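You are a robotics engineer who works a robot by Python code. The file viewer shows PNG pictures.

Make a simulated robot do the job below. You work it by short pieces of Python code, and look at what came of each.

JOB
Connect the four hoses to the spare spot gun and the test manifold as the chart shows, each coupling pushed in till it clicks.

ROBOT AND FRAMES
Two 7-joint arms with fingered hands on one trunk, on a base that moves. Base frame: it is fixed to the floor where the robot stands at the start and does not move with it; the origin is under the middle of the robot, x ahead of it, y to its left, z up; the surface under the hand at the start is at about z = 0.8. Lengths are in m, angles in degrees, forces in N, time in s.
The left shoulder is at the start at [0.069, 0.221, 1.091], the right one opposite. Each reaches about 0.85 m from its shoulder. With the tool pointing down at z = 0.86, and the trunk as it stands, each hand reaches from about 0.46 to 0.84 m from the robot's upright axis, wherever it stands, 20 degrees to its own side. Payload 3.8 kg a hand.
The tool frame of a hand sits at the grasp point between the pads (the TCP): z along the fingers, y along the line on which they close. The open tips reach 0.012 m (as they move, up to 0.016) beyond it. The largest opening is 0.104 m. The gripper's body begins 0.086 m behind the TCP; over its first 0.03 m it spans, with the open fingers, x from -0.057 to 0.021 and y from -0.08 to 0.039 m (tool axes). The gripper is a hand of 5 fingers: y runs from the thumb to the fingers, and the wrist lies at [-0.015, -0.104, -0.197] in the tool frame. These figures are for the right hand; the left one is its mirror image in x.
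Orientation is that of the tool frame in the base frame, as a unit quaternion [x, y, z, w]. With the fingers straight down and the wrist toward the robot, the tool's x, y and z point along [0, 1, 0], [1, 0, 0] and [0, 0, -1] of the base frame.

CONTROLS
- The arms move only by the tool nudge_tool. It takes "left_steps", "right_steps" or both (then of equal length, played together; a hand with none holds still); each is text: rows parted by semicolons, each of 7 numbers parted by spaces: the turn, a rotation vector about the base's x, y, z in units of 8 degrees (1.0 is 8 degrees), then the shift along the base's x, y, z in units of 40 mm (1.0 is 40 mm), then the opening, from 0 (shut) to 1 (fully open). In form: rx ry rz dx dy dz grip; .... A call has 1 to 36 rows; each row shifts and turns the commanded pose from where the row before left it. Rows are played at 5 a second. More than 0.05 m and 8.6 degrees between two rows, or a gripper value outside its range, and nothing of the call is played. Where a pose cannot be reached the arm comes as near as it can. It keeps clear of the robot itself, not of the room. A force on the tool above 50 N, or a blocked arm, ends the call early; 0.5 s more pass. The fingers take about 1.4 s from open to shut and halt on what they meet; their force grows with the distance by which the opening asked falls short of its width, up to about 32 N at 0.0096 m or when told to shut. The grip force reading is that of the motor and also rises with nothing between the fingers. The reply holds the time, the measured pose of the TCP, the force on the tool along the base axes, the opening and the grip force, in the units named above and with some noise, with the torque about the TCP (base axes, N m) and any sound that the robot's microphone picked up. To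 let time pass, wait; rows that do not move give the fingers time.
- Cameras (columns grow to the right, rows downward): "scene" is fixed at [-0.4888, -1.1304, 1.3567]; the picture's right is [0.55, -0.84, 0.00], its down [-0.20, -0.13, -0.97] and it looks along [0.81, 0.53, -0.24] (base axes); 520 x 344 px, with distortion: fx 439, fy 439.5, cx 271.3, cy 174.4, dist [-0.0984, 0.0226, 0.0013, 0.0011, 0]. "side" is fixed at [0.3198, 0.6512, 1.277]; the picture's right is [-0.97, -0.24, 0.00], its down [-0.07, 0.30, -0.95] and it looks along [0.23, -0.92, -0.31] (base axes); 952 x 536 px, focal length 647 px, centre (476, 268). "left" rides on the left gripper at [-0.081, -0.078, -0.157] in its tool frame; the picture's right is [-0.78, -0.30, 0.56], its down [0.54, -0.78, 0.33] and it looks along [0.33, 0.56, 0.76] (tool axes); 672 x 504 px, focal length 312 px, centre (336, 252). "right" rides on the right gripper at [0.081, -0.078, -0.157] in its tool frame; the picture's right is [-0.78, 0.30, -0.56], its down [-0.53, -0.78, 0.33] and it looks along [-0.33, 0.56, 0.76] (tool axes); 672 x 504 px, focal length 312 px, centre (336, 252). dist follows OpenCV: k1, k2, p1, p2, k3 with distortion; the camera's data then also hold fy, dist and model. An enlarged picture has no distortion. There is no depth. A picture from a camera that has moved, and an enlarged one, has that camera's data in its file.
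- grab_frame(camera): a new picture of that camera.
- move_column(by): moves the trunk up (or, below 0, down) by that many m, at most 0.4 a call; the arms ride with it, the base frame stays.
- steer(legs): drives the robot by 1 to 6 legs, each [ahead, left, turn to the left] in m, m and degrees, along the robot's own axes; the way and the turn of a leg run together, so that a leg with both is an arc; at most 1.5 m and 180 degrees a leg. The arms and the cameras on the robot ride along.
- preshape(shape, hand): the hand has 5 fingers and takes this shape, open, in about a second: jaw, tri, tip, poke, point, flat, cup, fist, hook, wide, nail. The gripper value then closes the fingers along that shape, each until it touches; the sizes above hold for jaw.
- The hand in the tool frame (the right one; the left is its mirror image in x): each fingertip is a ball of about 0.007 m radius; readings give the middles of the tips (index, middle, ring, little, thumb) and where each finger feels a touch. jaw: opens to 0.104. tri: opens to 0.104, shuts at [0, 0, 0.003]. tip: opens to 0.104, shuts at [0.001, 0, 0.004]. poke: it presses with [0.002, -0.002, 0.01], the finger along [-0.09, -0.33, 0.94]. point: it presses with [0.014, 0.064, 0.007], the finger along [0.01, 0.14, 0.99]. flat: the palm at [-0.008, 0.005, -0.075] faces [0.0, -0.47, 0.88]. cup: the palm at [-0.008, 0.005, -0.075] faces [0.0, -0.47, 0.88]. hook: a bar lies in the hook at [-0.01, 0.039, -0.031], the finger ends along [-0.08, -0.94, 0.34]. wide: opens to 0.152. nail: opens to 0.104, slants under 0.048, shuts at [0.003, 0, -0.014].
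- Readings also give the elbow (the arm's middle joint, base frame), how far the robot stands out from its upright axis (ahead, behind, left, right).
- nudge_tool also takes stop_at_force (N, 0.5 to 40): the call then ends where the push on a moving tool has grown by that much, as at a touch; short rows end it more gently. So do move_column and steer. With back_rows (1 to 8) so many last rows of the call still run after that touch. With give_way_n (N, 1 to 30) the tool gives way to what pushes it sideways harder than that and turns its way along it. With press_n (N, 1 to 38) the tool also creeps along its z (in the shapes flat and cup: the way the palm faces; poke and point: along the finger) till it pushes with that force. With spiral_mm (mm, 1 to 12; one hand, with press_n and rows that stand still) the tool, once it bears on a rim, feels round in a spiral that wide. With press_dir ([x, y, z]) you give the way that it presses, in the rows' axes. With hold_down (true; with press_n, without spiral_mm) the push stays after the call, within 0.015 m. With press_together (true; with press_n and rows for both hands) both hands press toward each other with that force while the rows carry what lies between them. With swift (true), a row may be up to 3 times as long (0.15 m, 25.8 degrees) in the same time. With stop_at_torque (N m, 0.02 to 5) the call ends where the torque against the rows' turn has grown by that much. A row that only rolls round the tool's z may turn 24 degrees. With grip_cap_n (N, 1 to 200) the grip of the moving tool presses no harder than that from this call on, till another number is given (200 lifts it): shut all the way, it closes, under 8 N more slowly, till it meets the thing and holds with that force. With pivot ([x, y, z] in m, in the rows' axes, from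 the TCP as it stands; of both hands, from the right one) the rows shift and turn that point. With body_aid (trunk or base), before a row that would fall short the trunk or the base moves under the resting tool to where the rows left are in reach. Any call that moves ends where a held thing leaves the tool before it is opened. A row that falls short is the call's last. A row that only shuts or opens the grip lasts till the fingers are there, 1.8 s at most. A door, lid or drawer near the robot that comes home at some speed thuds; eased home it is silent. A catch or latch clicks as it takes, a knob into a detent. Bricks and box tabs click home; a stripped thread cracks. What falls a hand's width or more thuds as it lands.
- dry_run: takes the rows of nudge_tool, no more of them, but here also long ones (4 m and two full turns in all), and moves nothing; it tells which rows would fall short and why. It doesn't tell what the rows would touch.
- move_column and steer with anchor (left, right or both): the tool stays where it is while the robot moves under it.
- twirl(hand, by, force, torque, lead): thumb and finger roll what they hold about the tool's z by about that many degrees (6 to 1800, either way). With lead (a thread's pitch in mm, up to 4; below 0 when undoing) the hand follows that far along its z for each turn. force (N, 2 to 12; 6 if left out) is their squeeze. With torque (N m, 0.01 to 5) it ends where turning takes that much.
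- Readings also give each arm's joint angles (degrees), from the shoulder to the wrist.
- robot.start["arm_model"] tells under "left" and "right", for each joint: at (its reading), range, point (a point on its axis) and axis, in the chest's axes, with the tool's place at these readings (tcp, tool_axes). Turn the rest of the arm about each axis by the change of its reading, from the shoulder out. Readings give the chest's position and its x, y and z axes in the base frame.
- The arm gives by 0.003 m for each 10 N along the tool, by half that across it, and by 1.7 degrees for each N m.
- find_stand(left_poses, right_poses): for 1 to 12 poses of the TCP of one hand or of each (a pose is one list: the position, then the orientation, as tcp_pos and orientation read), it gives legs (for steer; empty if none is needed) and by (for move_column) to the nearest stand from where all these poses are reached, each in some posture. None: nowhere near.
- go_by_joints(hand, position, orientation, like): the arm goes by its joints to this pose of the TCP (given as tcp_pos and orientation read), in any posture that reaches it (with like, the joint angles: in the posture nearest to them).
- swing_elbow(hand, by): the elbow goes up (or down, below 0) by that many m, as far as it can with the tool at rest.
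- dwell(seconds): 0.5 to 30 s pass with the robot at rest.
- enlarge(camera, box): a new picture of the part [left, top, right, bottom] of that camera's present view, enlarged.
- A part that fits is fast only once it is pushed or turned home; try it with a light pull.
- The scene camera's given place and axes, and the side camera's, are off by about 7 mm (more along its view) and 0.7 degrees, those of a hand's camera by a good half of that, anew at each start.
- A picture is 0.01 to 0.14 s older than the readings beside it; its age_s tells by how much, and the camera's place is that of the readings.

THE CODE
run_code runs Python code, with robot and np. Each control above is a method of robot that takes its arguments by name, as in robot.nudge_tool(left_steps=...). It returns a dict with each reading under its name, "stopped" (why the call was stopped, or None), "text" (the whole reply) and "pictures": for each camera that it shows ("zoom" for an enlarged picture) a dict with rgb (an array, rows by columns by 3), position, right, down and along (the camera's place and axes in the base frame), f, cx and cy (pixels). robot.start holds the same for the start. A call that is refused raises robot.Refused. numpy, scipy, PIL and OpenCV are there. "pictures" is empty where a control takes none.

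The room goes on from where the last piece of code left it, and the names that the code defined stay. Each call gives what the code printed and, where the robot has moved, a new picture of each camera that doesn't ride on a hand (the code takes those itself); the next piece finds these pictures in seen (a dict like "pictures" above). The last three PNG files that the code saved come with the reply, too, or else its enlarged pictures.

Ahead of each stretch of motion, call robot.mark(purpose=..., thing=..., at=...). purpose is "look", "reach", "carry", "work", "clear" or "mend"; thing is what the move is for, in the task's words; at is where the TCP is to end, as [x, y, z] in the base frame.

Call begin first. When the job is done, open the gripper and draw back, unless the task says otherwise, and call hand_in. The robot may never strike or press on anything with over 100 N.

Request:
begin()

```text
The code runs in /workdir/runs/start0.
time_s: 0.0
left_tcp_pos: [0.4929, -0.056, 1.2038]
left_orientation: [0.707, 0.707, 0.001, 0.0]
left_contact_force: [0.7, -0.5, 0.1]
left_moment: [-0.01, -0.01, 0.0]
left_opening: 0.1037
left_grasp_force: 0.0
left_shape: jaw
left_fingertips: [[-0.0068, 0.0579, 0.0042], [0.0109, 0.0588, 0.0042], [0.0288, 0.0603, -0.0005], [0.0428, 0.0572, -0.0201], [0.0004, -0.0592, 0.0013]]
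left_joint angles: [121.4, 4.2, -57.6, 78.7, 64.5, -115.2, 63.6]
left_elbow: [0.3398, 0.2181, 1.2041]
right_tcp_pos: [0.373, -0.3354, 1.1808]
right_orientation: [0.706, 0.708, -0.001, -0.001]
right_contact_force: [0.3, -0.7, -0.6]
right_moment: [0.01, 0.01, 0.0]
right_opening: 0.1034
right_grasp_force: 0.0
right_shape: jaw
right_fingertips: [[0.0057, 0.0579, 0.0023], [-0.011, 0.0587, 0.0043], [-0.0282, 0.0586, 0.0006], [-0.043, 0.0572, -0.0195], [-0.0001, -0.0585, 0.0023]]
right_joint angles: [48.2, 116.2, 7.4, 117.7, 116.2, -83.5, 28.1]
right_elbow: [0.0147, -0.4827, 1.215]
trunk travel left (down, up): [-0.175, 0.281]
robot x, y, heading: [-0.0014, 0.0016, -0.0]
stands out: [0.57, 0.316, 0.3, 0.559]
chest position: [0.0297, -0.0005, 1.0991]
chest axes: [[0.9785, 0.0, -0.2061], [0.0, 1.0, 0.0001], [0.2061, -0.0001, 0.9785]]
at 0 s; pictures: scene, side
```

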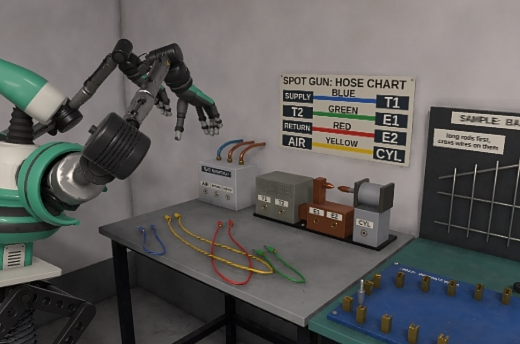

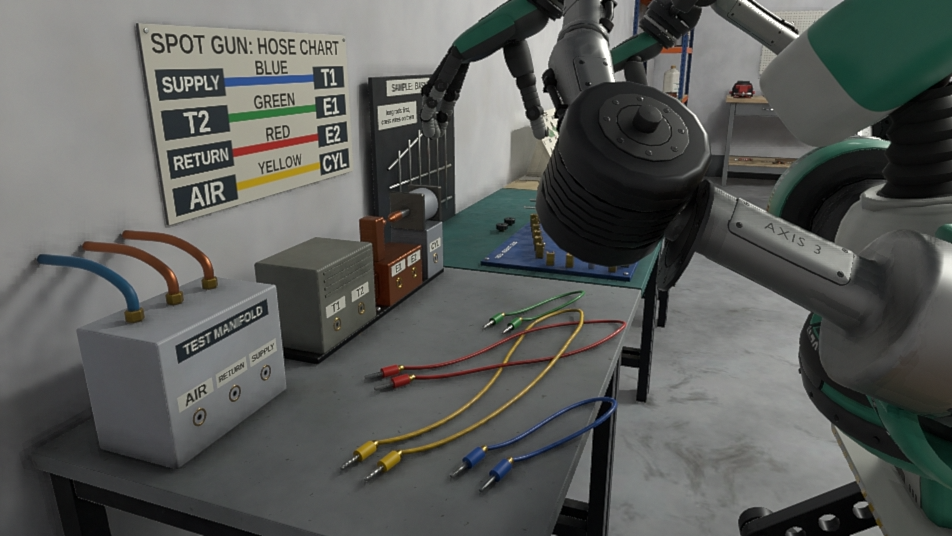

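```python
import numpy as np, cv2, json
from PIL import Image
print(robot.start.keys())
print(robot.start['arm_model'])
def save(p,name):
    Image.fromarray(p['rgb']).save(name)
for k,p in robot.start['pictures'].items():
    print(k,{a:b for a,b in p.items() if a!='rgb'})
L=robot.grab_frame(camera='left')['pictures']['left'];R=robot.grab_frame(camera='right')['pictures']['right']
save(L,'l0.png');save(R,'r0.png')
print({a:b for a,b in L.items() if a!='rgb'})
print({a:b for a,b in R.items() if a!='rgb'})
z=robot.enlarge(camera='scene',box=[120,130,410,320])['pictures']['zoom'];save(z,'z0.png')
print({a:b for a,b in z.items() if a!='rgb'},z['rgb'].shape)
```

```text
dict_keys(['stopped', 'text', 'time_s', 'left_tcp_pos', 'left_orientation', 'left_contact_force', 'left_moment', 'left_opening', 'left_grasp_force', 'left_shape', 'left_fingertips', 'left_joint angles', 'left_elbow', 'right_tcp_pos', 'right_orientation', 'right_contact_force', 'right_moment', 'right_opening', 'right_grasp_force', 'right_shape', 'right_fingertips', 'right_joint angles', 'right_elbow', 'trunk travel left (down, up)', 'robot x, y, heading', 'stands out', 'chest position', 'chest axes', 'pictures', 'arm_model'])
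{'left': {'at': [121.44, 4.19, -57.55, 78.65, 64.46, -115.17, 63.65], 'range': [[-66.0, 170.0], [-23.0, 147.0], [-147.0, 147.0], [2.0, 144.0], [-164.0, 164.0], [-115.0, 115.0], [-172.0, 172.0]], 'point': [[0.0397, 0.1522, 0.0002], [0.0397, 0.2212, 0.0002], [0.1142, 0.2276, 0.0458], [0.2814, 0.2177, 0.1666], [0.3016, 0.1396, 0.24], [0.2892, -0.0412, 0.37], [0.3307, -0.0412, 0.3338]], 'axis': [[0.0, -1.0, 0.0001], [-0.5217, 0.0001, 0.8531], [-0.8508, -0.0731, -0.5203], [0.4737, -0.5351, -0.6994], [0.0555, 0.8108, -0.5827], [-0.5888, -0.4448, -0.6749], [-0.7534, -0.0004, 0.6575]], 'slides': [False, False, False, False, False, False, False], 'tcp': [0.4321, -0.0562, 0.1985], 'tool_axes': [[-0.001, 1.0, -0.0005], [0.9785, 0.001, 0.206], [0.206, -0.0003, -0.9785]]}, 'right': {'at': [48.19, 116.19, 7.43, 117.69, 116.2, -83.48, 28.09], 'range': [[-66.0, 170.0], [-23.0, 147.0], [-147.0, 147.0], [2.0, 144.0], [-164.0, 164.0], [-115.0, 115.0], [-172.0, 172.0]], 'point': [[0.0397, -0.152, 0.0002], [0.0397, -0.221, 0.0002], [0.0109, -0.2996, 0.026], [-0.0394, -0.4813, 0.1103], [0.0293, -0.455, 0.1908], [0.1768, -0.3507, 0.3215], [0.2183, -0.3507, 0.2854]], 'axis': [[0.0, -1.0, 0.0001], [-0.6665, -0.0001, -0.7455], [-0.329, -0.8973, 0.2942], [-0.7496, 0.4376, 0.4966], [0.6615, 0.4677, 0.5863], [0.3091, -0.8823, 0.355], [0.754, -0.0002, -0.6569]], 'slides': [False, False, False, False, False, False, False], 'tcp': [0.3198, -0.3357, 0.1502], 'tool_axes': [[0.0003, 1.0, 0.0], [0.9784, -0.0003, 0.2069], [0.2069, 0.0, -0.9784]]}}
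scene {'position': array([-0.4888, -1.1304,  1.3567]), 'right': array([ 0.5483, -0.8363,  0.    ]), 'down': array([-0.2047, -0.1342, -0.9696]), 'along': array([ 0.8108,  0.5316, -0.2448]), 'f': 439.0, 'cx': 271.3, 'cy': 174.4, 'fy': 439.5, 'dist': array([-0.0984,  0.0226,  0.0013,  0.0011,  0.    ]), 'model': 'radial', 'age_s': 0.085}
right {'position': array([ 0.2974, -0.2533,  1.3366]), 'right': array([ 0.2959, -0.777 ,  0.5557]), 'down': array([-0.7772, -0.534 , -0.3329]), 'along': array([ 0.5554, -0.3334, -0.7618]), 'f': 312.2, 'cx': 336.0, 'cy': 252.0, 'age_s': 0.074}
left {'position': array([ 0.4154, -0.1362,  1.3615]), 'right': array([-0.2953, -0.7761, -0.5572]), 'down': array([-0.7771,  0.5344, -0.3324]), 'along': array([ 0.5557,  0.3348, -0.761 ]), 'f': 312.2, 'cx': 336.0, 'cy': 252.0, 'age_s': 0.068}
side {'position': array([0.3198, 0.6512, 1.277 ]), 'right': array([-0.9704, -0.2413,  0.    ]), 'down': array([-0.0748,  0.3006, -0.9508]), 'along': array([ 0.2295, -0.9227, -0.3098]), 'f': 646.8, 'cx': 476.0, 'cy': 268.0, 'age_s': 0.089}
{'position': array([ 0.4154, -0.1362,  1.3615]), 'right': array([-0.2953, -0.7761, -0.5572]), 'down': array([-0.7771,  0.5344, -0.3324]), 'along': array([ 0.5557,  0.3348, -0.761 ]), 'f': 312.2, 'cx': 336.0, 'cy': 252.0, 'age_s': 0.068}
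{'position': array([ 0.2974, -0.2533,  1.3366]), 'right': array([ 0.2959, -0.777 ,  0.5557]), 'down': array([-0.7772, -0.534 , -0.3329]), 'along': array([ 0.5554, -0.3334, -0.7618]), 'f': 312.2, 'cx': 336.0, 'cy': 252.0, 'age_s': 0.074}
{'position': array([-0.4888, -1.1304,  1.3567]), 'right': array([ 0.5483, -0.8363,  0.    ]), 'down': array([-0.2047, -0.1342, -0.9696]), 'along': array([ 0.8108,  0.5316, -0.2448]), 'f': 771.1, 'cx': 271.9, 'cy': 82.2, 'age_s': 0.085} (347, 520, 3)
at 0 s; pictures: l0.png, r0.png, z0.png
```

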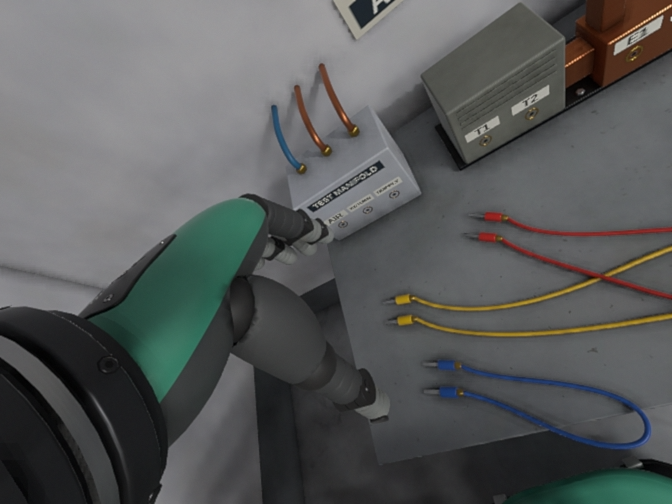

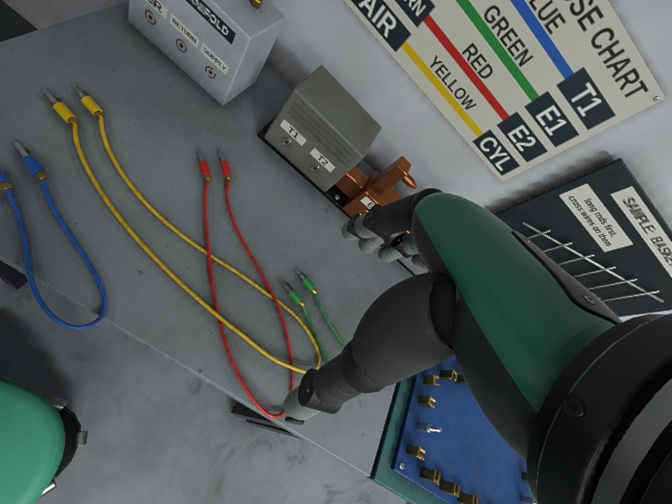

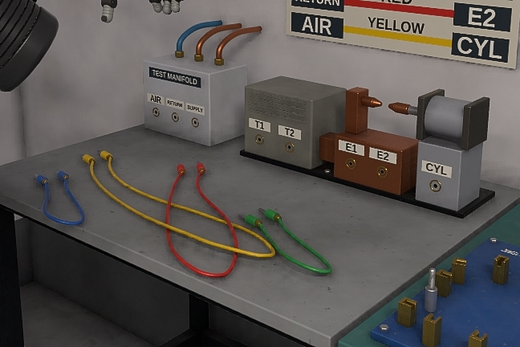

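```python
from scipy.spatial.transform import Rotation as Rot
def zoom(cam,box,name=None):
    z=robot.enlarge(camera=cam,box=list(map(int,box)))['pictures']['zoom']
    if name: save(z,name)
    return z
def ray(p,u,v):
    x=(u-p['cx'])/p['f'];y=(v-p['cy'])/p.get('fy',p['f'])
    if 'dist' in p and p['dist'] is not None:
        K=np.array([[p['f'],0,p['cx']],[0,p.get('fy',p['f']),p['cy']],[0,0,1]])
        x,y=cv2.undistortPoints(np.array([[[u,v]]],float),K,np.array(p['dist']))[0,0]
    d=x*p['right']+y*p['down']+p['along']
    return np.array(p['position']),d/np.linalg.norm(d)
def onz(p,u,v,z):
    o,d=ray(p,u,v);return o+d*(z-o[2])/d[2]
def tri(*obs):
    A=np.zeros((3,3));b=np.zeros(3);rs=[]
    for p,u,v in obs:
        o,d=ray(p,u,v);M=np.eye(3)-np.outer(d,d);A+=M;b+=M@o;rs.append((o,M))
    x=np.linalg.solve(A,b)
    return x,[round(float(np.linalg.norm(M@(x-o))),4) for o,M in rs]
def proj(p,X):
    q=np.array(X)-p['position'];x=q@p['right']/(q@p['along']);y=q@p['down']/(q@p['along'])
    return np.array([p['cx']+p['f']*x,p['cy']+p.get('fy',p['f'])*y])
np.set_printoptions(precision=4,suppress=True)
S1=zoom('side',[150,330,350,450],'s1.png')
S2=zoom('side',[300,230,500,350],'s2.png')
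S3=zoom('side',[330,410,530,520],'s3.png')
print(S1['rgb'].shape)
```

```text
(536, 952, 3)
at 0 s; pictures: s1.png, s2.png, s3.png
```

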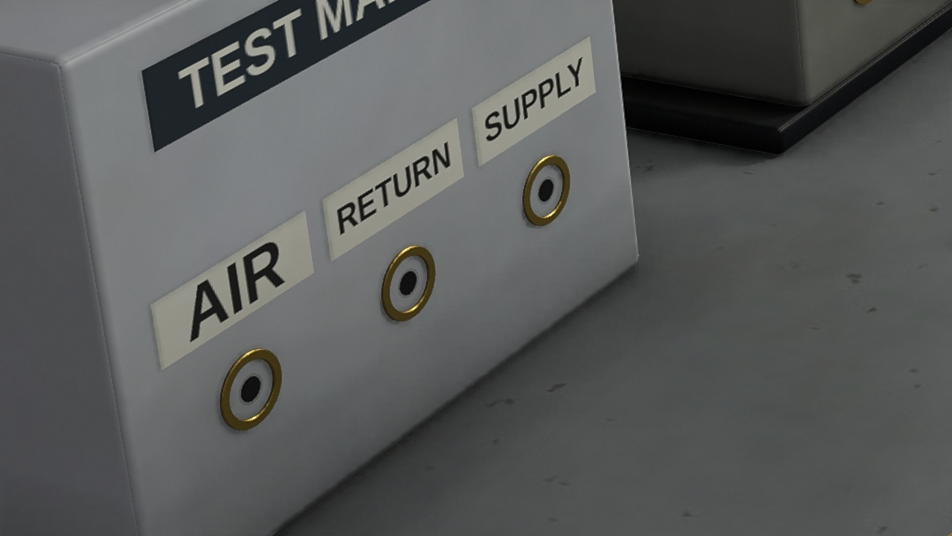

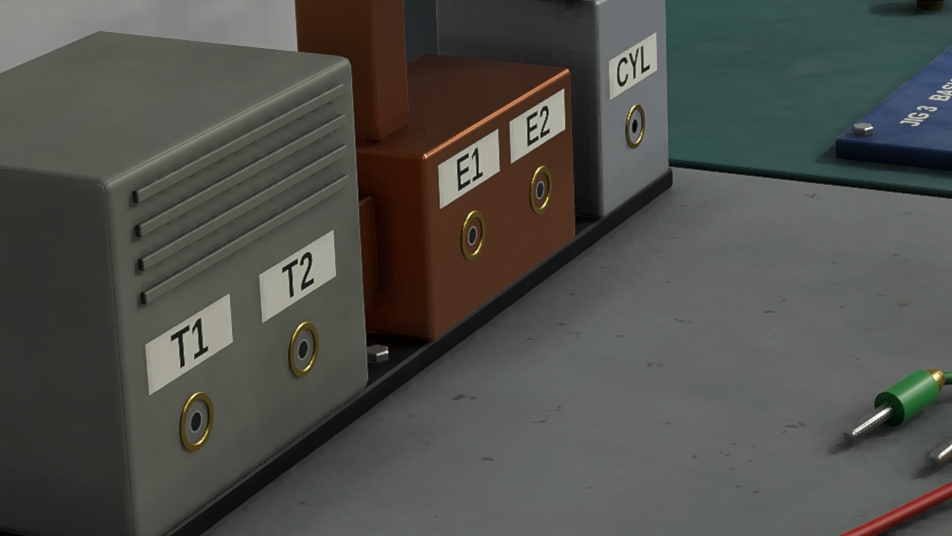

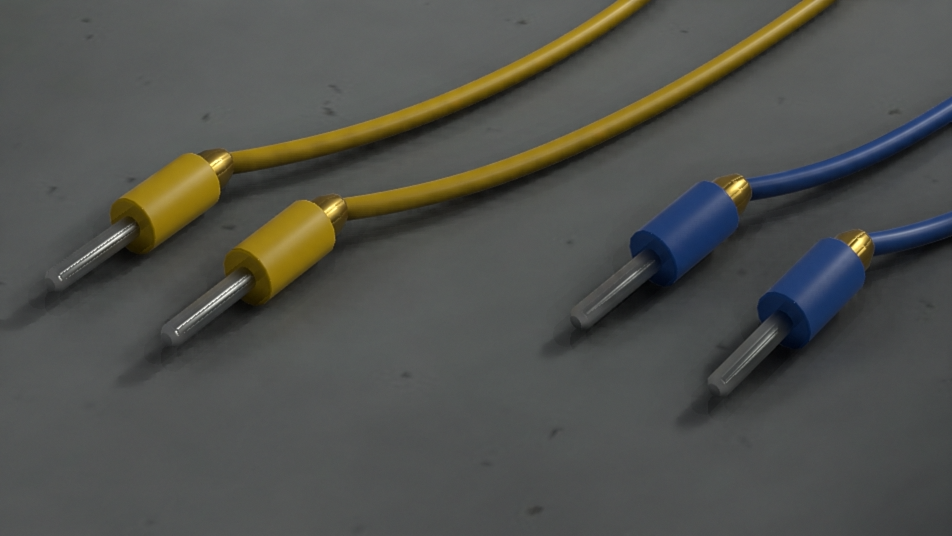

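```python
L1=zoom('left',[310,150,430,240],'s1.png')
L2=zoom('left',[450,20,672,186],'s2.png')
L3=zoom('left',[350,280,510,400],'s3.png')
print(L1['rgb'].shape)
```

```text
(504, 672, 3)
at 0 s; pictures: s1.png, s2.png, s3.png
```

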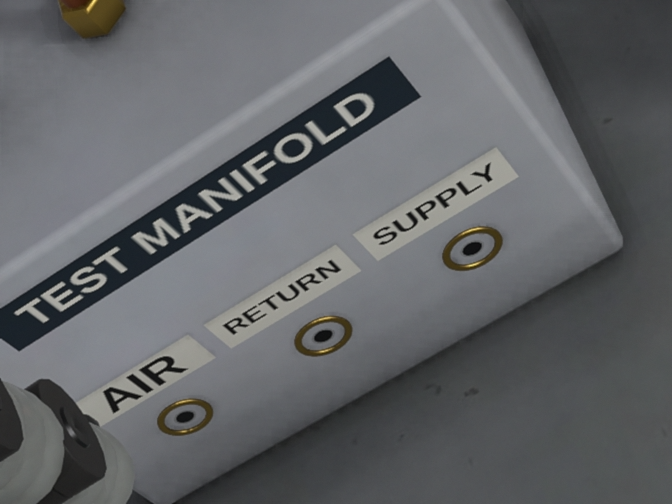

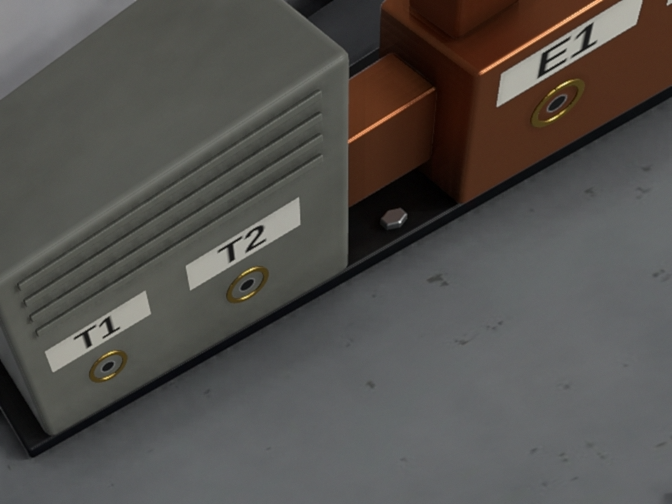

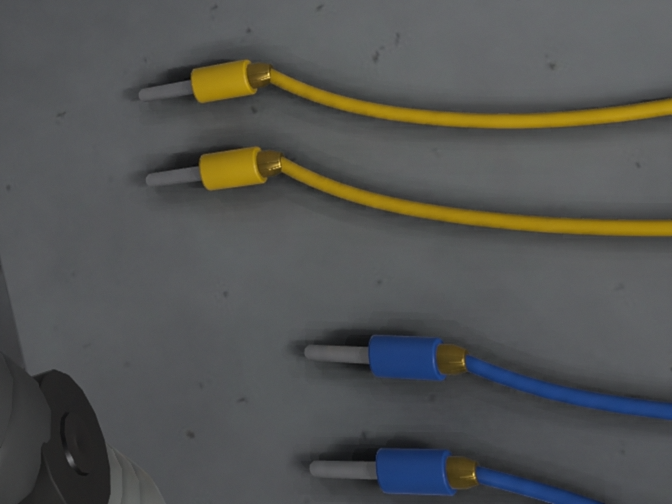

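```python
R1=zoom('right',[125,0,245,90],'s1.png')
R2=zoom('right',[180,100,340,220],'s2.png')
R3=zoom('right',[0,70,160,190],'s3.png')
```

```text
at 0 s; pictures: s1.png, s2.png, s3.png
```

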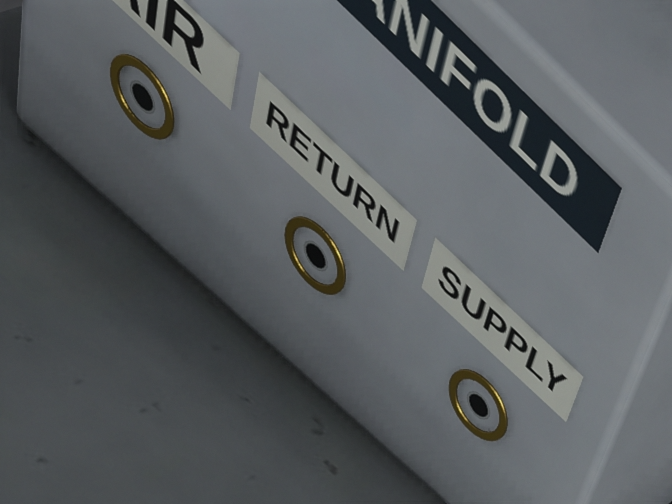

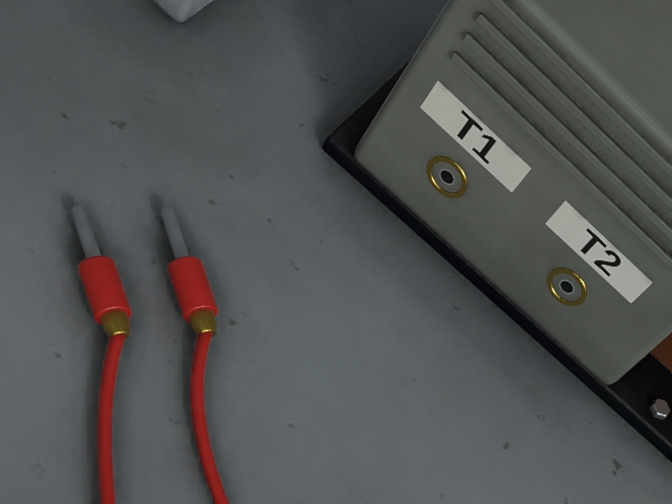

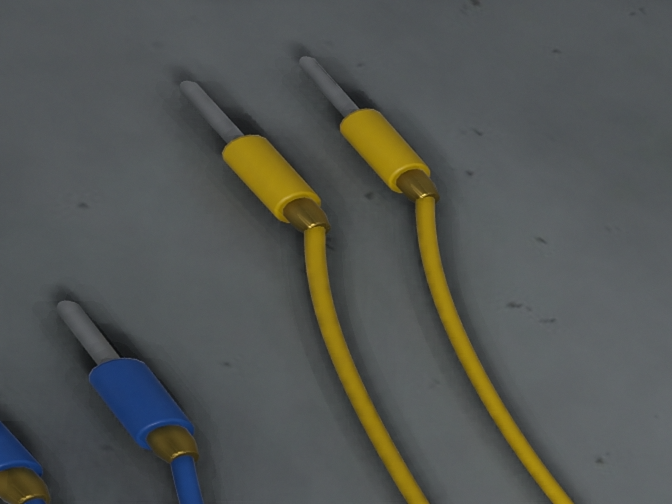

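```python
R4=zoom('right',[250,250,370,340],'s1.png')
L4=zoom('left',[440,180,560,270],'s2.png')
S4=zoom('side',[350,285,550,400],'s3.png')
```

```text
at 0 s; pictures: s1.png, s2.png, s3.png
```

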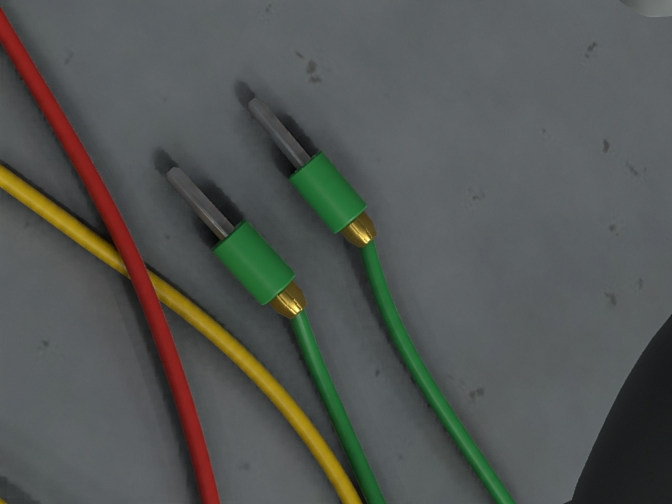

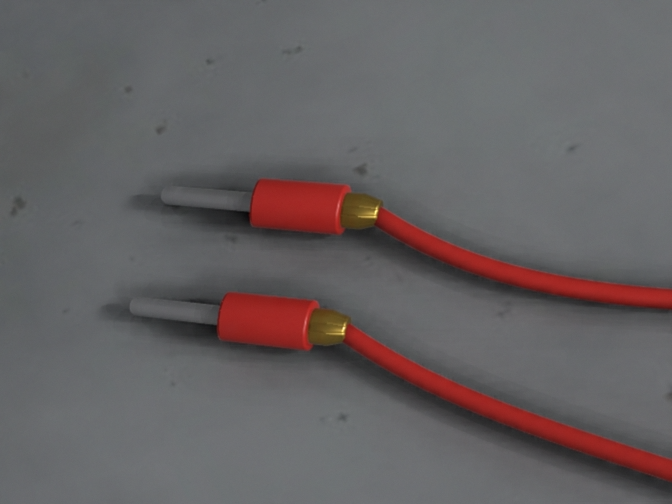

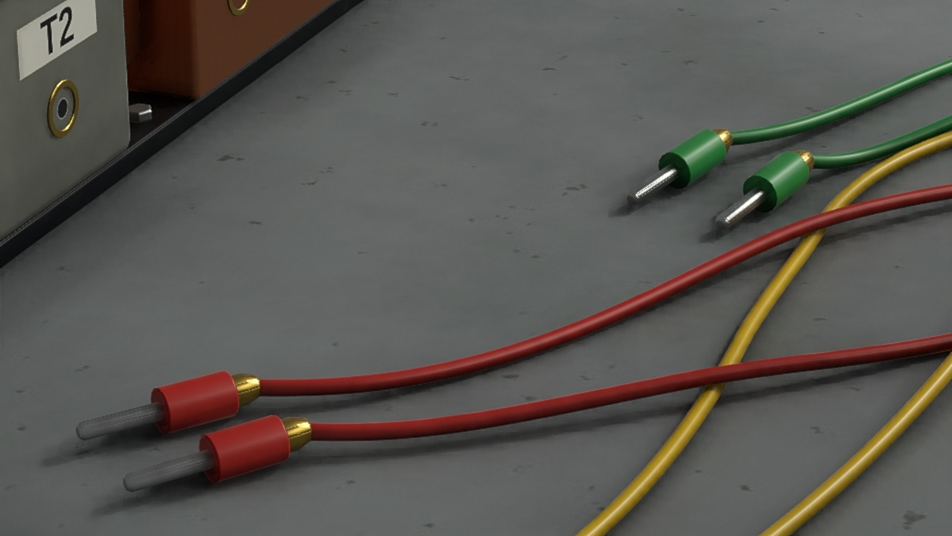

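```python
C1=zoom('scene',[170,165,290,235],'s1.png')
C2=zoom('scene',[280,185,400,255],'s2.png')
C3=zoom('scene',[130,205,290,285],'s3.png')
```

```text
at 0 s; pictures: s1.png, s2.png, s3.png
```

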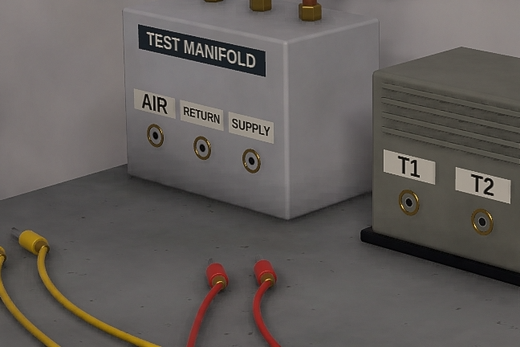

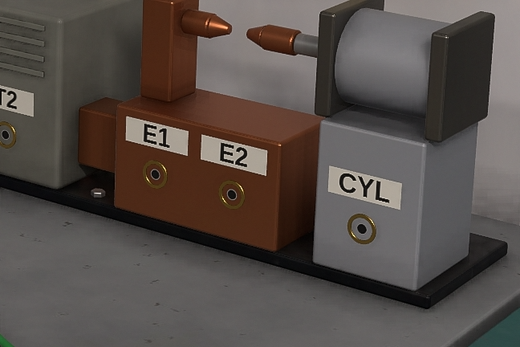

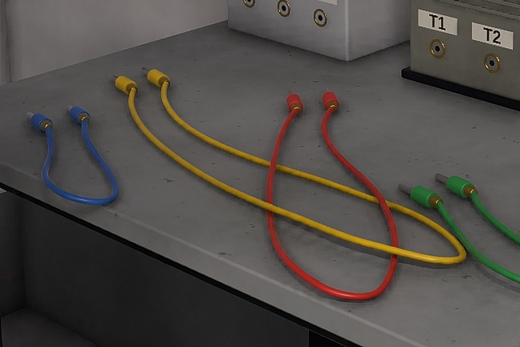

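```python
from scipy.optimize import least_squares
cams={'S':'side','L':'left','R':'right','C':'scene'}
O={
'AIR':[('S1',250.5,389.5),('L1',185,416.5),('R1',142.5,96),('C1',155.5,135.5)],
'RETURN':[('S1',408,283),('L1',323,336),('R1',315.5,255),('C1',202.5,148)],
'SUPPLY':[('S1',546,190),('L1',472.5,248.5),('R1',478.5,405),('C1',251,161)],
'T1':[('S2',196,421),('L2',108,366),('R2',447,176.5),('C1',409,202.5)],
'T2':[('S2',303,349),('L2',247.5,285),('R2',567,287),('C1',482.5,221.5)],
'E1':[('S2',472.5,235.5),('L2',557.5,103),('C2',155,174.5)],
'E2':[('S2',540,190),('C2',231.5,194.5)],
'CYL':[('S2',635,126),('C2',361.5,228.5)],
'bolt':[('S2',377,351),('L2',394,217),('R2',661,408),('C2',98,191)],
'Y1t':[('S3',53,282),('L3',140,95),('R3',304,61)],
'Y1r':[('S3',231,162),('L3',270,73),('R3',426,196)],
'Y2t':[('S3',168,337),('L3',147,180),('R3',185,85)],
'Y2r':[('S3',345,208),('L3',281,164),('R3',316,227)],
'B1t':[('S3',578,321),('L3',306,352),('R3',63,305)],
'B1r':[('S3',749,188),('L3',466,361),('R3',183,457)],
'B2t':[('S3',715,387),('L3',311,468)],
'B2r':[('S3',871,243),('L3',476,474)],
'R1t':[('L4',163,195),('R2',167,208),('S4',80,430)],
'R1r':[('L4',381,212),('R2',205,332),('S4',259,387)],
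'R2t':[('L4',131,306),('R2',78,208),('S4',127,482)],
'R2r':[('L4',349,329),('R2',117,333),('S4',310,431)],
'G1t':[('R4',252,101),('S4',632,198)],
'G1r':[('R4',367,243),('S4',730,137)],
'G2t':[('R4',172,171),('S4',721,224)],
'G2r':[('R4',297,314),('S4',812,161)],
}
G=globals()
P0={}
for k,v in O.items():
    x,e=tri(*[(G[a],u,w) for a,u,w in v]);P0[k]=x;print(k,x,e)
def adj(p,d):
    # d: shift (camera axes) and rotation (camera axes)
    A=np.array([p['right'],p['down'],p['along']]).T
    A2=A@Rot.from_rotvec(d[3:]).as_matrix()
    q=dict(p);q['position']=p['position']+A@d[:3];q['right'],q['down'],q['along']=A2.T
    return q
keys=list(O);ck='SLRC'
def res(x):
    r=[]
    D={c:x[6*i:6*i+6] for i,c in enumerate(ck)}
    for c in ck:
        s=1 if c in 'SC' else .55
        r+=list(D[c][:3]/(np.array([.004,.004,.007])*s))+list(D[c][3:]/(np.radians(.45)*s))
    for j,k in enumerate(keys):
        X=x[24+3*j:27+3*j]
        for a,u,w in O[k]:
            r+=list((proj(adj(G[a],D[a[0]]),X)-[u,w])/(0.8 if k[-1] not in 'tr' else 2))
    return np.array(r)
x0=np.r_[np.zeros(24),np.concatenate([P0[k] for k in keys])]
s=least_squares(res,x0,x_scale=0.001)
D={c:s.x[6*i:6*i+6] for i,c in enumerate(ck)}
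print(s.cost,{c:(D[c][:3]*1000,np.degrees(D[c][3:])) for c in ck})
P={k:s.x[24+3*j:27+3*j] for j,k in enumerate(keys)}
for k in keys: print(k,P[k])
for k in ['Y1','Y2','B1','B2','R1','R2','G1','G2']:
    d=P[k+'t']-P[k+'r'];print(k,np.linalg.norm(d),np.degrees(np.arctan2(d[1],d[0])))
```

```text
AIR [0.8302 0.0483 0.8534] [0.006, 0.0055, 0.014, 0.0149]
RETURN [ 0.823  -0.0154  0.8534] [0.0062, 0.0053, 0.0139, 0.0143]
SUPPLY [ 0.8156 -0.0789  0.8533] [0.0063, 0.0054, 0.0137, 0.014]
T1 [ 0.7954 -0.2648  0.8526] [0.0077, 0.0057, 0.0131, 0.0123]
T2 [ 0.7869 -0.3432  0.8521] [0.0082, 0.0057, 0.0128, 0.0113]
E1 [ 0.7679 -0.4898  0.8479] [0.0068, 0.0098, 0.0065]
E2 [ 0.7534 -0.5621  0.8467] [0.0026, 0.0026]
CYL [ 0.7412 -0.6711  0.8467] [0.0022, 0.0022]
bolt [ 0.7929 -0.4281  0.8176] [0.0093, 0.0063, 0.0129, 0.0111]
Y1t [0.6462 0.047  0.8144] [0.011, 0.0032, 0.008]
Y1r [ 0.6238 -0.0124  0.8158] [0.0124, 0.0036, 0.009]
Y2t [0.6095 0.0606 0.8138] [0.0109, 0.0033, 0.0078]
Y2r [0.5866 0.001  0.8157] [0.0122, 0.0034, 0.0091]
B1t [0.5155 0.0279 0.8105] [0.0113, 0.0038, 0.0076]
B1r [ 0.487  -0.0294  0.8165] [0.0129, 0.0044, 0.0087]
B2t [0.4729 0.0463 0.8088] [0.0075, 0.0075]
B2r [ 0.4475 -0.0125  0.8137] [0.0087, 0.0087]
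R1t [ 0.7096 -0.1727  0.8165] [0.0035, 0.0092, 0.0113]
R1r [ 0.6648 -0.2178  0.8155] [0.0037, 0.0091, 0.0121]
R2t [ 0.682  -0.1454  0.815 ] [0.0037, 0.0089, 0.0112]
R2r [ 0.6373 -0.1904  0.8162] [0.0035, 0.0091, 0.0123]
G1t [ 0.5789 -0.4109  0.8122] [0.0104, 0.0104]
G1r [ 0.552  -0.4687  0.8178] [0.0107, 0.0107]
G2t [ 0.5406 -0.3962  0.8111] [0.0105, 0.0105]
G2r [ 0.5163 -0.4552  0.8159] [0.011, 0.011]
20.943365258494946 {'S': (array([-6.4085, -0.5331,  3.2086]), array([-0.0666, -0.5736,  0.2986])), 'L': (array([-0.3332,  0.1907, -4.3159]), array([ 0.0673, -0.0664, -0.1933])), 'R': (array([-1.3071,  1.5096,  0.7673]), array([-0.2237, -0.2419, -0.2856])), 'C': (array([ 0.9126, -0.6768,  1.1776]), array([0.3185, 0.4853, 0.1011]))}
AIR [0.8408 0.0497 0.8517]
RETURN [ 0.8339 -0.0144  0.8512]
SUPPLY [ 0.8271 -0.0787  0.8507]
T1 [ 0.8074 -0.2665  0.8492]
T2 [ 0.799  -0.3459  0.8484]
E1 [ 0.7834 -0.495   0.847 ]
E2 [ 0.7762 -0.5644  0.8464]
CYL [ 0.7646 -0.674   0.8456]
bolt [ 0.8051 -0.4317  0.8138]
Y1t [0.6514 0.0501 0.8095]
Y1r [ 0.629  -0.0099  0.8101]
Y2t [0.6142 0.0636 0.8092]
Y2r [0.5915 0.0032 0.8104]
B1t [0.5194 0.0298 0.8064]
B1r [ 0.4908 -0.0283  0.8119]
B2t [0.4802 0.0476 0.8073]
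B2r [ 0.4548 -0.0119  0.8118]
R1t [ 0.7182 -0.1722  0.8088]
R1r [ 0.6732 -0.2188  0.8073]
R2t [ 0.6898 -0.1444  0.8079]
R2r [ 0.6448 -0.1908  0.8084]
G1t [ 0.5897 -0.4137  0.8031]
G1r [ 0.5631 -0.473   0.8081]
G2t [ 0.5506 -0.3987  0.8024]
G2r [ 0.5266 -0.4591  0.8067]
Y1 0.06406984036910891 69.576388553209
Y2 0.06449474367602094 69.39256264845744
B1 0.06497235843319459 63.78243024331262
B2 0.06488975568700082 66.86983645745103
R1 0.06475603675620678 45.964257868704216
R2 0.0646703362542232 45.869200514768764
G1 0.06515872095598474 65.8460574177929
G2 0.06517107579255546 68.39189637120583
at 0 s; pictures: none, as the robot has not moved
```

```python
socks=['AIR','RETURN','SUPPLY','T1','T2','E1','E2','CYL']
plugs=['Y1','Y2','B1','B2','R1','R2','G1','G2']
def res2(x):
    r=list(res(x));Q={k:x[24+3*j:27+3*j] for j,k in enumerate(keys)}
    zs=np.array([Q[k][2] for k in socks]);r+=list((zs-zs.mean())/0.0003)
    zs=np.array([0.2*Q[k+'t'][2]+0.8*Q[k+'r'][2] for k in plugs]);r+=list((zs-zs.mean())/0.001)
    return np.array(r)
s=least_squares(res2,s.x,x_scale=0.001)
D={c:s.x[6*i:6*i+6] for i,c in enumerate(ck)}
print(s.cost,{c:(D[c][:3]*1000,np.degrees(D[c][3:])) for c in ck})
P={k:s.x[24+3*j:27+3*j] for j,k in enumerate(keys)}
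for k in keys: print(k,P[k])
for k in plugs:
    d=P[k+'t']-P[k+'r'];print(k,np.linalg.norm(d),np.degrees(np.arctan2(d[1],d[0])))
Ra=adj(R,D['R']);La=adj(L,D['L']);Sa=adj(robot.start['pictures']['side'],D['S']);Ca=adj(robot.start['pictures']['scene'],D['C'])
print('edge',onz(Ra,100,315,.8),onz(Ra,370,476,.8),onz(La,379,464,.8),onz(La,620,414,.8),onz(Ca,98,228,.8),onz(Ca,307,322,.8))
z=zoom('right',[170,210,350,440],'s1.png')
z=zoom('scene',[0,100,200,344],'s2.png')
z=zoom('side',[560,300,952,536],'s3.png')
```

```text
25.93176199366306 {'S': (array([-7.7398,  3.2785,  1.5166]), array([ 0.3103, -0.4419,  0.1536])), 'L': (array([-0.194 ,  0.0004, -5.9289]), array([ 0.1417,  0.0824, -0.3521])), 'R': (array([-0.7882,  2.0067, -0.5318]), array([-0.255 ,  0.0113, -0.4235])), 'C': (array([ 0.7443, -1.759 ,  5.5345]), array([ 0.3249,  0.5165, -0.3791]))}
AIR [0.8412 0.0476 0.8511]
RETURN [ 0.8342 -0.0167  0.8511]
SUPPLY [ 0.8272 -0.0811  0.8511]
T1 [ 0.807  -0.2691  0.8511]
T2 [ 0.7984 -0.3483  0.851 ]
E1 [ 0.7822 -0.4968  0.851 ]
E2 [ 0.7749 -0.5662  0.851 ]
CYL [ 0.763  -0.6756  0.851 ]
bolt [ 0.8042 -0.4341  0.8172]
Y1t [0.6514 0.0477 0.8089]
Y1r [ 0.6289 -0.0125  0.8101]
Y2t [0.6141 0.0612 0.8085]
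Y2r [0.5913 0.0006 0.8102]
B1t [0.5191 0.0272 0.8059]
B1r [ 0.4904 -0.031   0.8118]
B2t [0.4798 0.045  0.8067]
B2r [ 0.4543 -0.0147  0.8115]
R1t [ 0.7179 -0.175   0.81  ]
R1r [ 0.6726 -0.2215  0.8092]
R2t [ 0.6895 -0.1472  0.8088]
R2r [ 0.6443 -0.1936  0.8099]
G1t [ 0.5887 -0.4163  0.8064]
G1r [ 0.5621 -0.4755  0.8116]
G2t [ 0.5495 -0.4011  0.8058]
G2r [ 0.5254 -0.4612  0.8109]
Y1 0.064269737925429 69.50247024869617
Y2 0.06470479138262332 69.32549796017179
B1 0.06516656889996855 63.74675372511087
B2 0.06516291700989786 66.87433663737036
R1 0.06489091948949072 45.76817630575105
R2 0.06481651085801543 45.750187566572436
G1 0.06512499313327366 65.81011522674613
G2 0.06491957883280645 68.10873075180803
edge [ 0.3669 -0.1937  0.8   ] [ 0.3108 -0.7153  0.8   ] [0.4064 0.1725 0.8   ] [ 0.3684 -0.1781  0.8   ] [0.3982 0.1697 0.8   ] [ 0.2959 -0.7262  0.8   ]
at 0 s; pictures: s1.png, s2.png, s3.png
```

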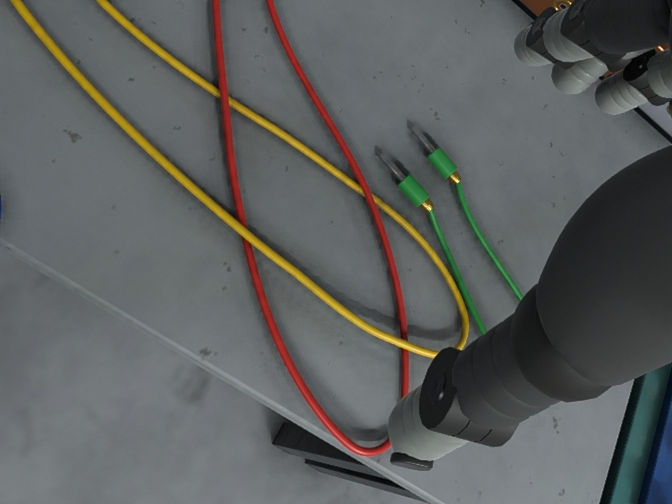

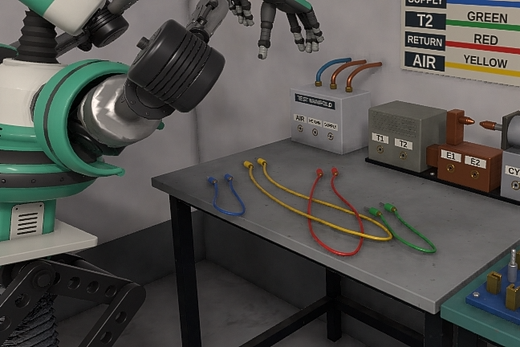

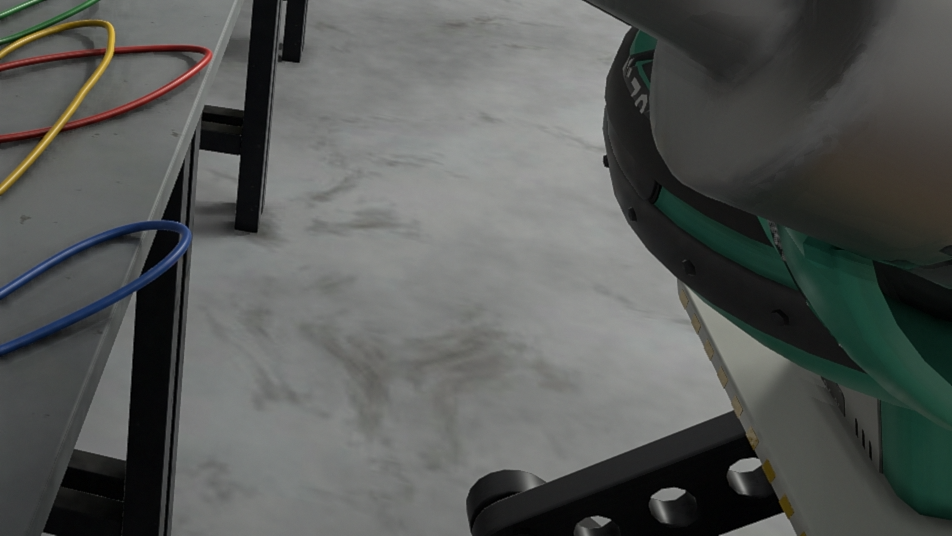

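```python
AM=robot.start['arm_model']
st=robot.start
def fk(hand,q,chest_p,chest_A,full=False):
    m=AM[hand];Rm=np.eye(3);t=np.zeros(3);pts=[]
    for i in range(7):
        p=np.array(m['point'][i]);a=np.array(m['axis'][i]);a=a/np.linalg.norm(a)
        pts.append(Rm@p+t)
        Ri=Rot.from_rotvec(a*np.radians(q[i]-m['at'][i])).as_matrix()
        t=Rm@(p-Ri@p)+t;Rm=Rm@Ri
    C=np.array(chest_A).T
    pos=C@(Rm@np.array(m['tcp'])+t)+chest_p;Ro=C@Rm@np.array(m['tool_axes']).T
    if full: return pos,Ro,[C@p+chest_p for p in pts]
    return pos,Ro
print(fk('right',st['right_joint angles'],np.array(st['chest position']),st['chest axes'],True))
def ori(head,tilt,roll=0):
    a=np.array([np.cos(np.radians(head)),np.sin(np.radians(head)),0]);Z=np.array([0,0,1.]);t=np.radians(tilt)
    x=a*np.cos(t)+Z*np.sin(t);z=a*np.sin(t)-Z*np.cos(t);y=np.cross(z,x)
    return Rot.from_rotvec(a*np.radians(roll)).as_matrix()@np.array([x,y,z]).T
def pose(p,Rm): return [float(v) for v in list(p)+list(Rot.from_matrix(Rm).as_quat())]
HN=-6.1
n=np.array([np.cos(np.radians(HN)),np.sin(np.radians(HN)),0])
head={k:np.degrees(np.arctan2(*(P[k+'t']-P[k+'r'])[[1,0]])) for k in plugs}
gp={k:P[k+'t']*0.33+P[k+'r']*0.67 for k in plugs}
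for tilt in (20,35):
  for k in socks:
    r=robot.find_stand(right_poses=[pose(P[k]-n*0.018,ori(HN,tilt))]);print(tilt,k,r['text'])
for k in plugs:
    r=robot.find_stand(right_poses=[pose(gp[k],ori(head[k],25))]);print(k,r['text'])
```

```text
(array([ 0.3735, -0.3363,  1.18  ]), array([[ 0.0007,  1.    ,  0.0001],
       [ 1.    , -0.0007, -0.    ],
       [-0.0001,  0.0001, -1.    ]]), [array([ 0.0686, -0.1525,  1.0911]), array([ 0.0686, -0.2215,  1.0911]), array([ 0.0457, -0.3001,  1.1223]), array([ 0.0138, -0.4818,  1.2151]), array([ 0.0977, -0.4555,  1.2797]), array([ 0.269 , -0.3512,  1.3771]), array([ 0.3021, -0.3513,  1.3332])])
20 AIR legs: [[0.15, 0.0, 0.0], [0.0, 0.0, 30.0]]
by: -0.1
20 RETURN legs: [[0.15, 0.0, 0.0], [0.0, 0.0, 30.0]]
by: 0.0
20 SUPPLY legs: [[0.15, 0.0, 0.0], [0.0, 0.0, 15.0]]
by: -0.1
20 T1 legs: [[0.15, 0.0, 0.0]]
by: -0.1
20 T2 legs: [[0.15, 0.0, 0.0]]
by: 0.0
20 E1 legs: [[0.15, -0.075, 0.0]]
by: 0.0
20 E2 legs: [[0.15, -0.075, 0.0]]
by: 0.0
20 CYL legs: [[0.15, -0.15, 0.0]]
by: 0.0
35 AIR legs: [[0.15, 0.0, 0.0], [0.0, 0.0, 30.0]]
by: -0.1
35 RETURN legs: [[0.075, 0.0, 0.0], [0.0, 0.0, 30.0]]
by: -0.1
35 SUPPLY legs: [[0.15, 0.0, 0.0], [0.0, 0.0, 15.0]]
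by: 0.0
35 T1 legs: [[0.075, 0.0, 0.0]]
by: -0.1
35 T2 legs: [[0.075, 0.0, 0.0]]
by: -0.1
35 E1 legs: [[0.075, 0.0, 0.0]]
by: -0.1
35 E2 legs: [[0.15, 0.0, 0.0]]
by: 0.0
35 CYL legs: [[0.15, -0.075, 0.0]]
by: 0.0
Y1 legs: []
by: 0.0
Y2 legs: []
by: 0.0
B1 legs: []
by: 0.0
B2 legs: []
by: 0.0
R1 legs: []
by: 0.0
R2 legs: []
by: 0.0
G1 legs: []
by: 0.0
G2 legs: []
by: 0.0
at 0 s; pictures: scene, side
```

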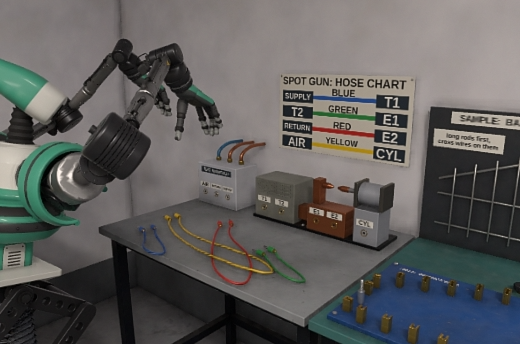

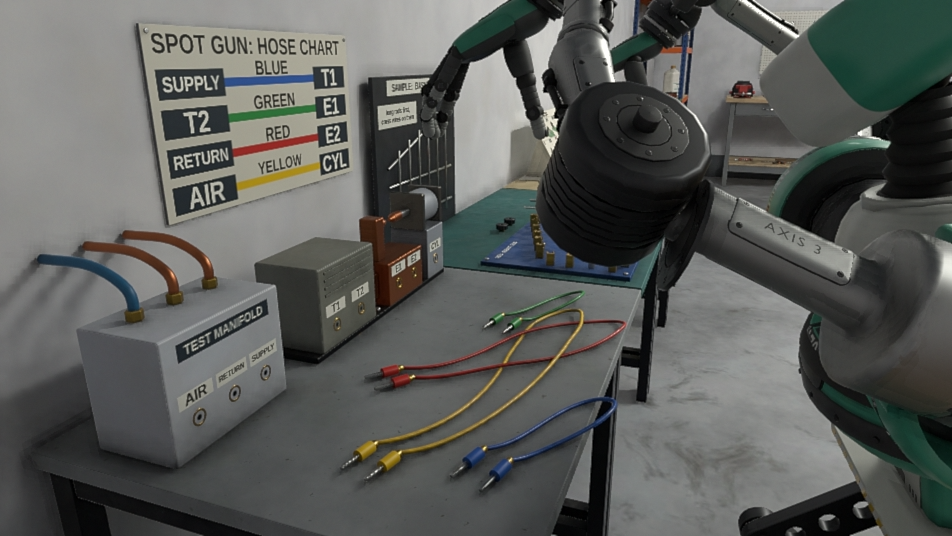

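```python
cp0=np.array(st['chest position']);cA0=np.array(st['chest axes'])
def chest_at(x,y,h,dz=0,dx=0,bow=0):
    Rz=Rot.from_euler('z',h,degrees=True).as_matrix();Ry=Rot.from_euler('y',bow,degrees=True).as_matrix()
    return Rz@(cp0+[dx,0,dz])+[x,y,0],(Rz@Ry@cA0.T).T
def ik(hand,p,Rm,cp,cA,q0,w=0.0):
    rg=np.array(AM[hand]['range'])
    q0=np.clip(np.array(q0,float),rg[:,0]+2.1,rg[:,1]-2.1)
    def f(q):
        a,b=fk(hand,q,cp,cA)
        return np.r_[(a-p)*1000,Rot.from_matrix(b@Rm.T).as_rotvec()*200,(q-q0)*0.003]
    s=least_squares(f,q0,bounds=(rg[:,0]+2,rg[:,1]-2),max_nfev=40)
    return s.x,np.linalg.norm(s.fun[:6])
qR=np.array(st['right_joint angles'])
def wrist(p,Rm): return p+Rm@np.array([-0.015,-0.104,-0.197])
for stand in [(0.12,-0.2,0),(0.14,-0.15,0),(0.12,-0.05,25),(0.12,-0.1,35)]:
    cp,cA=chest_at(*stand);sh=cp+cA.T@np.array([0.0397,-0.221,0])
    print(stand,sh)
    for k in socks:
        o=[]
        for roll in (0,15,30):
            Rm=ori(HN,30,roll);p=P[k]-n*0.018
            o.append(round(np.linalg.norm(wrist(p,Rm)-sh),3))
        print('  ',k,o)
    print('  ',{k:round(np.linalg.norm(wrist(gp[k],ori(head[k],30))-sh),3) for k in plugs})
print(wrist(np.zeros(3),ori(0,30,0)),wrist(np.zeros(3),ori(0,30,20)))
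Ca=adj(robot.start['pictures']['scene'],D['C'])
z=zoom('scene',[0,200,220,344],'s1.png')
```

```text
(0.12, -0.2, 0) [ 0.1885 -0.4215  1.0909]
   AIR [np.float64(0.797), np.float64(0.759), np.float64(0.72)]
   RETURN [np.float64(0.746), np.float64(0.71), np.float64(0.673)]
   SUPPLY [np.float64(0.698), np.float64(0.663), np.float64(0.628)]
   T1 [np.float64(0.574), np.float64(0.547), np.float64(0.523)]
   T2 [np.float64(0.533), np.float64(0.511), np.float64(0.494)]
   E1 [np.float64(0.484), np.float64(0.474), np.float64(0.471)]
   E2 [np.float64(0.476), np.float64(0.473), np.float64(0.477)]
   CYL [np.float64(0.483), np.float64(0.49), np.float64(0.505)]
   {'Y1': np.float64(0.491), 'Y2': np.float64(0.479), 'B1': np.float64(0.411), 'B2': np.float64(0.406), 'R1': np.float64(0.421), 'R2': np.float64(0.414), 'G1': np.float64(0.285), 'G2': np.float64(0.253)}
(0.14, -0.15, 0) [ 0.2085 -0.3715  1.0909]
   AIR [np.float64(0.747), np.float64(0.71), np.float64(0.672)]
   RETURN [np.float64(0.698), np.float64(0.662), np.float64(0.626)]
   SUPPLY [np.float64(0.65), np.float64(0.617), np.float64(0.584)]
   T1 [np.float64(0.534), np.float64(0.51), np.float64(0.489)]
   T2 [np.float64(0.498), np.float64(0.48), np.float64(0.467)]
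   E1 [np.float64(0.462), np.float64(0.458), np.float64(0.46)]
   E2 [np.float64(0.462), np.float64(0.464), np.float64(0.473)]
   CYL [np.float64(0.481), np.float64(0.494), np.float64(0.513)]
   {'Y1': np.float64(0.442), 'Y2': np.float64(0.428), 'B1': np.float64(0.36), 'B2': np.float64(0.355), 'R1': np.float64(0.382), 'R2': np.float64(0.371), 'G1': np.float64(0.289), 'G2': np.float64(0.259)}
(0.12, -0.05, 25) [ 0.2757 -0.2218  1.0909]
   AIR [np.float64(0.596), np.float64(0.562), np.float64(0.528)]
   RETURN [np.float64(0.551), np.float64(0.519), np.float64(0.489)]
   SUPPLY [np.float64(0.51), np.float64(0.482), np.float64(0.456)]
   T1 [np.float64(0.426), np.float64(0.413), np.float64(0.407)]
   T2 [np.float64(0.412), np.float64(0.408), np.float64(0.411)]
   E1 [np.float64(0.427), np.float64(0.438), np.float64(0.458)]
   E2 [np.float64(0.451), np.float64(0.468), np.float64(0.494)]
   CYL [np.float64(0.506), np.float64(0.531), np.float64(0.564)]
   {'Y1': np.float64(0.3), 'Y2': np.float64(0.282), 'B1': np.float64(0.212), 'B2': np.float64(0.208), 'R1': np.float64(0.285), 'R2': np.float64(0.262), 'G1': np.float64(0.352), 'G2': np.float64(0.33)}
(0.12, -0.1, 35) [ 0.3032 -0.2421  1.0909]
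   AIR [np.float64(0.59), np.float64(0.553), np.float64(0.517)]
   RETURN [np.float64(0.542), np.float64(0.508), np.float64(0.475)]
   SUPPLY [np.float64(0.498), np.float64(0.467), np.float64(0.439)]
   T1 [np.float64(0.404), np.float64(0.388), np.float64(0.379)]
   T2 [np.float64(0.385), np.float64(0.378), np.float64(0.38)]
   E1 [np.float64(0.394), np.float64(0.405), np.float64(0.424)]
   E2 [np.float64(0.417), np.float64(0.434), np.float64(0.46)]
   CYL [np.float64(0.472), np.float64(0.498), np.float64(0.531)]
   {'Y1': np.float64(0.292), 'Y2': np.float64(0.278), 'B1': np.float64(0.219), 'B2': np.float64(0.221), 'R1': np.float64(0.262), 'R2': np.float64(0.242), 'G1': np.float64(0.323), 'G2': np.float64(0.304)}
[-0.1115  0.104   0.1631] [-0.1115  0.0419  0.1888]
at 0 s; pictures: s1.png
```

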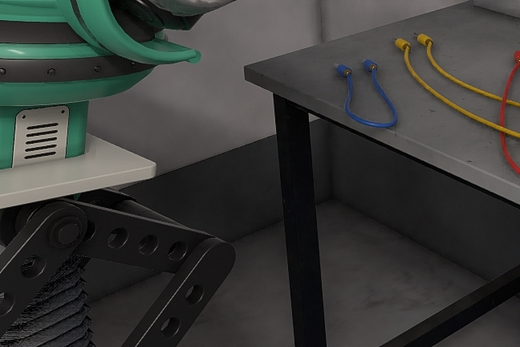

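```python
z1=zoom('right',[0,240,300,504],'s1.png')
z2=zoom('left',[330,380,672,504],'s2.png')
for nm in ['s1.png','s2.png']:
    im=np.array(Image.open(nm)).astype(float);Image.fromarray((255*(im/255)**0.6).astype(np.uint8)).save(nm)
# plug dims from R4 (G1): body corners and pin
Ra4=adj(R4,D['R'])
a=lambda u,v:onz(Ra4,u,v,0.809)
print('body dia',np.linalg.norm(a(290,179)-a(321,152)),'len',np.linalg.norm(a(321,152)-a(368,207)),'pin',np.linalg.norm(a(252,100)-a(305,166)),'brass',np.linalg.norm(a(351,221)-a(368,244)),'pin dia',np.linalg.norm(a(274,138)-a(286,128)))
La4=adj(L4,D['L']);a=lambda u,v:onz(La4,u,v,0.809)
print('body dia',np.linalg.norm(a(300,183)-a(298,232)),'len',np.linalg.norm(a(251,203)-a(346,210)),'pin',np.linalg.norm(a(162,195)-a(251,203)))
z=adj(z,D['C'])
print('knee',[ (y,(lambda o,d:o+d*(y-o[1])/d[1])(*ray(z,236,255))) for y in (-0.05,-0.1)])
print('plate',[ (y,(lambda o,d:o+d*(y-o[1])/d[1])(*ray(z,157,165))) for y in (-0.1,-0.15)])
print('leg',[ (y,(lambda o,d:o+d*(y-o[1])/d[1])(*ray(z,275,100))) for y in (0.1,0.12,0.14)])
```

```text
body dia 0.017098085997766636 len 0.02633695760810255 pin 0.030118477741027876 brass 0.010307381008552243 pin dia 0.0064864983942703285
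body dia 0.01713329153111146 len 0.027946012085714268 pin 0.027978242165854966
knee [(-0.05, array([ 0.2127, -0.05  ,  0.6393])), (-0.1, array([ 0.1804, -0.1   ,  0.6726]))]
plate [(-0.1, array([ 0.0918, -0.1   ,  0.8347])), (-0.15, array([ 0.0638, -0.15  ,  0.8602]))]
leg [(0.1, array([0.4012, 0.1   , 0.7615])), (0.12, array([0.4156, 0.12  , 0.7517])), (0.14, array([0.43 , 0.14 , 0.742]))]
at 0 s; pictures: s1.png, s2.png
```

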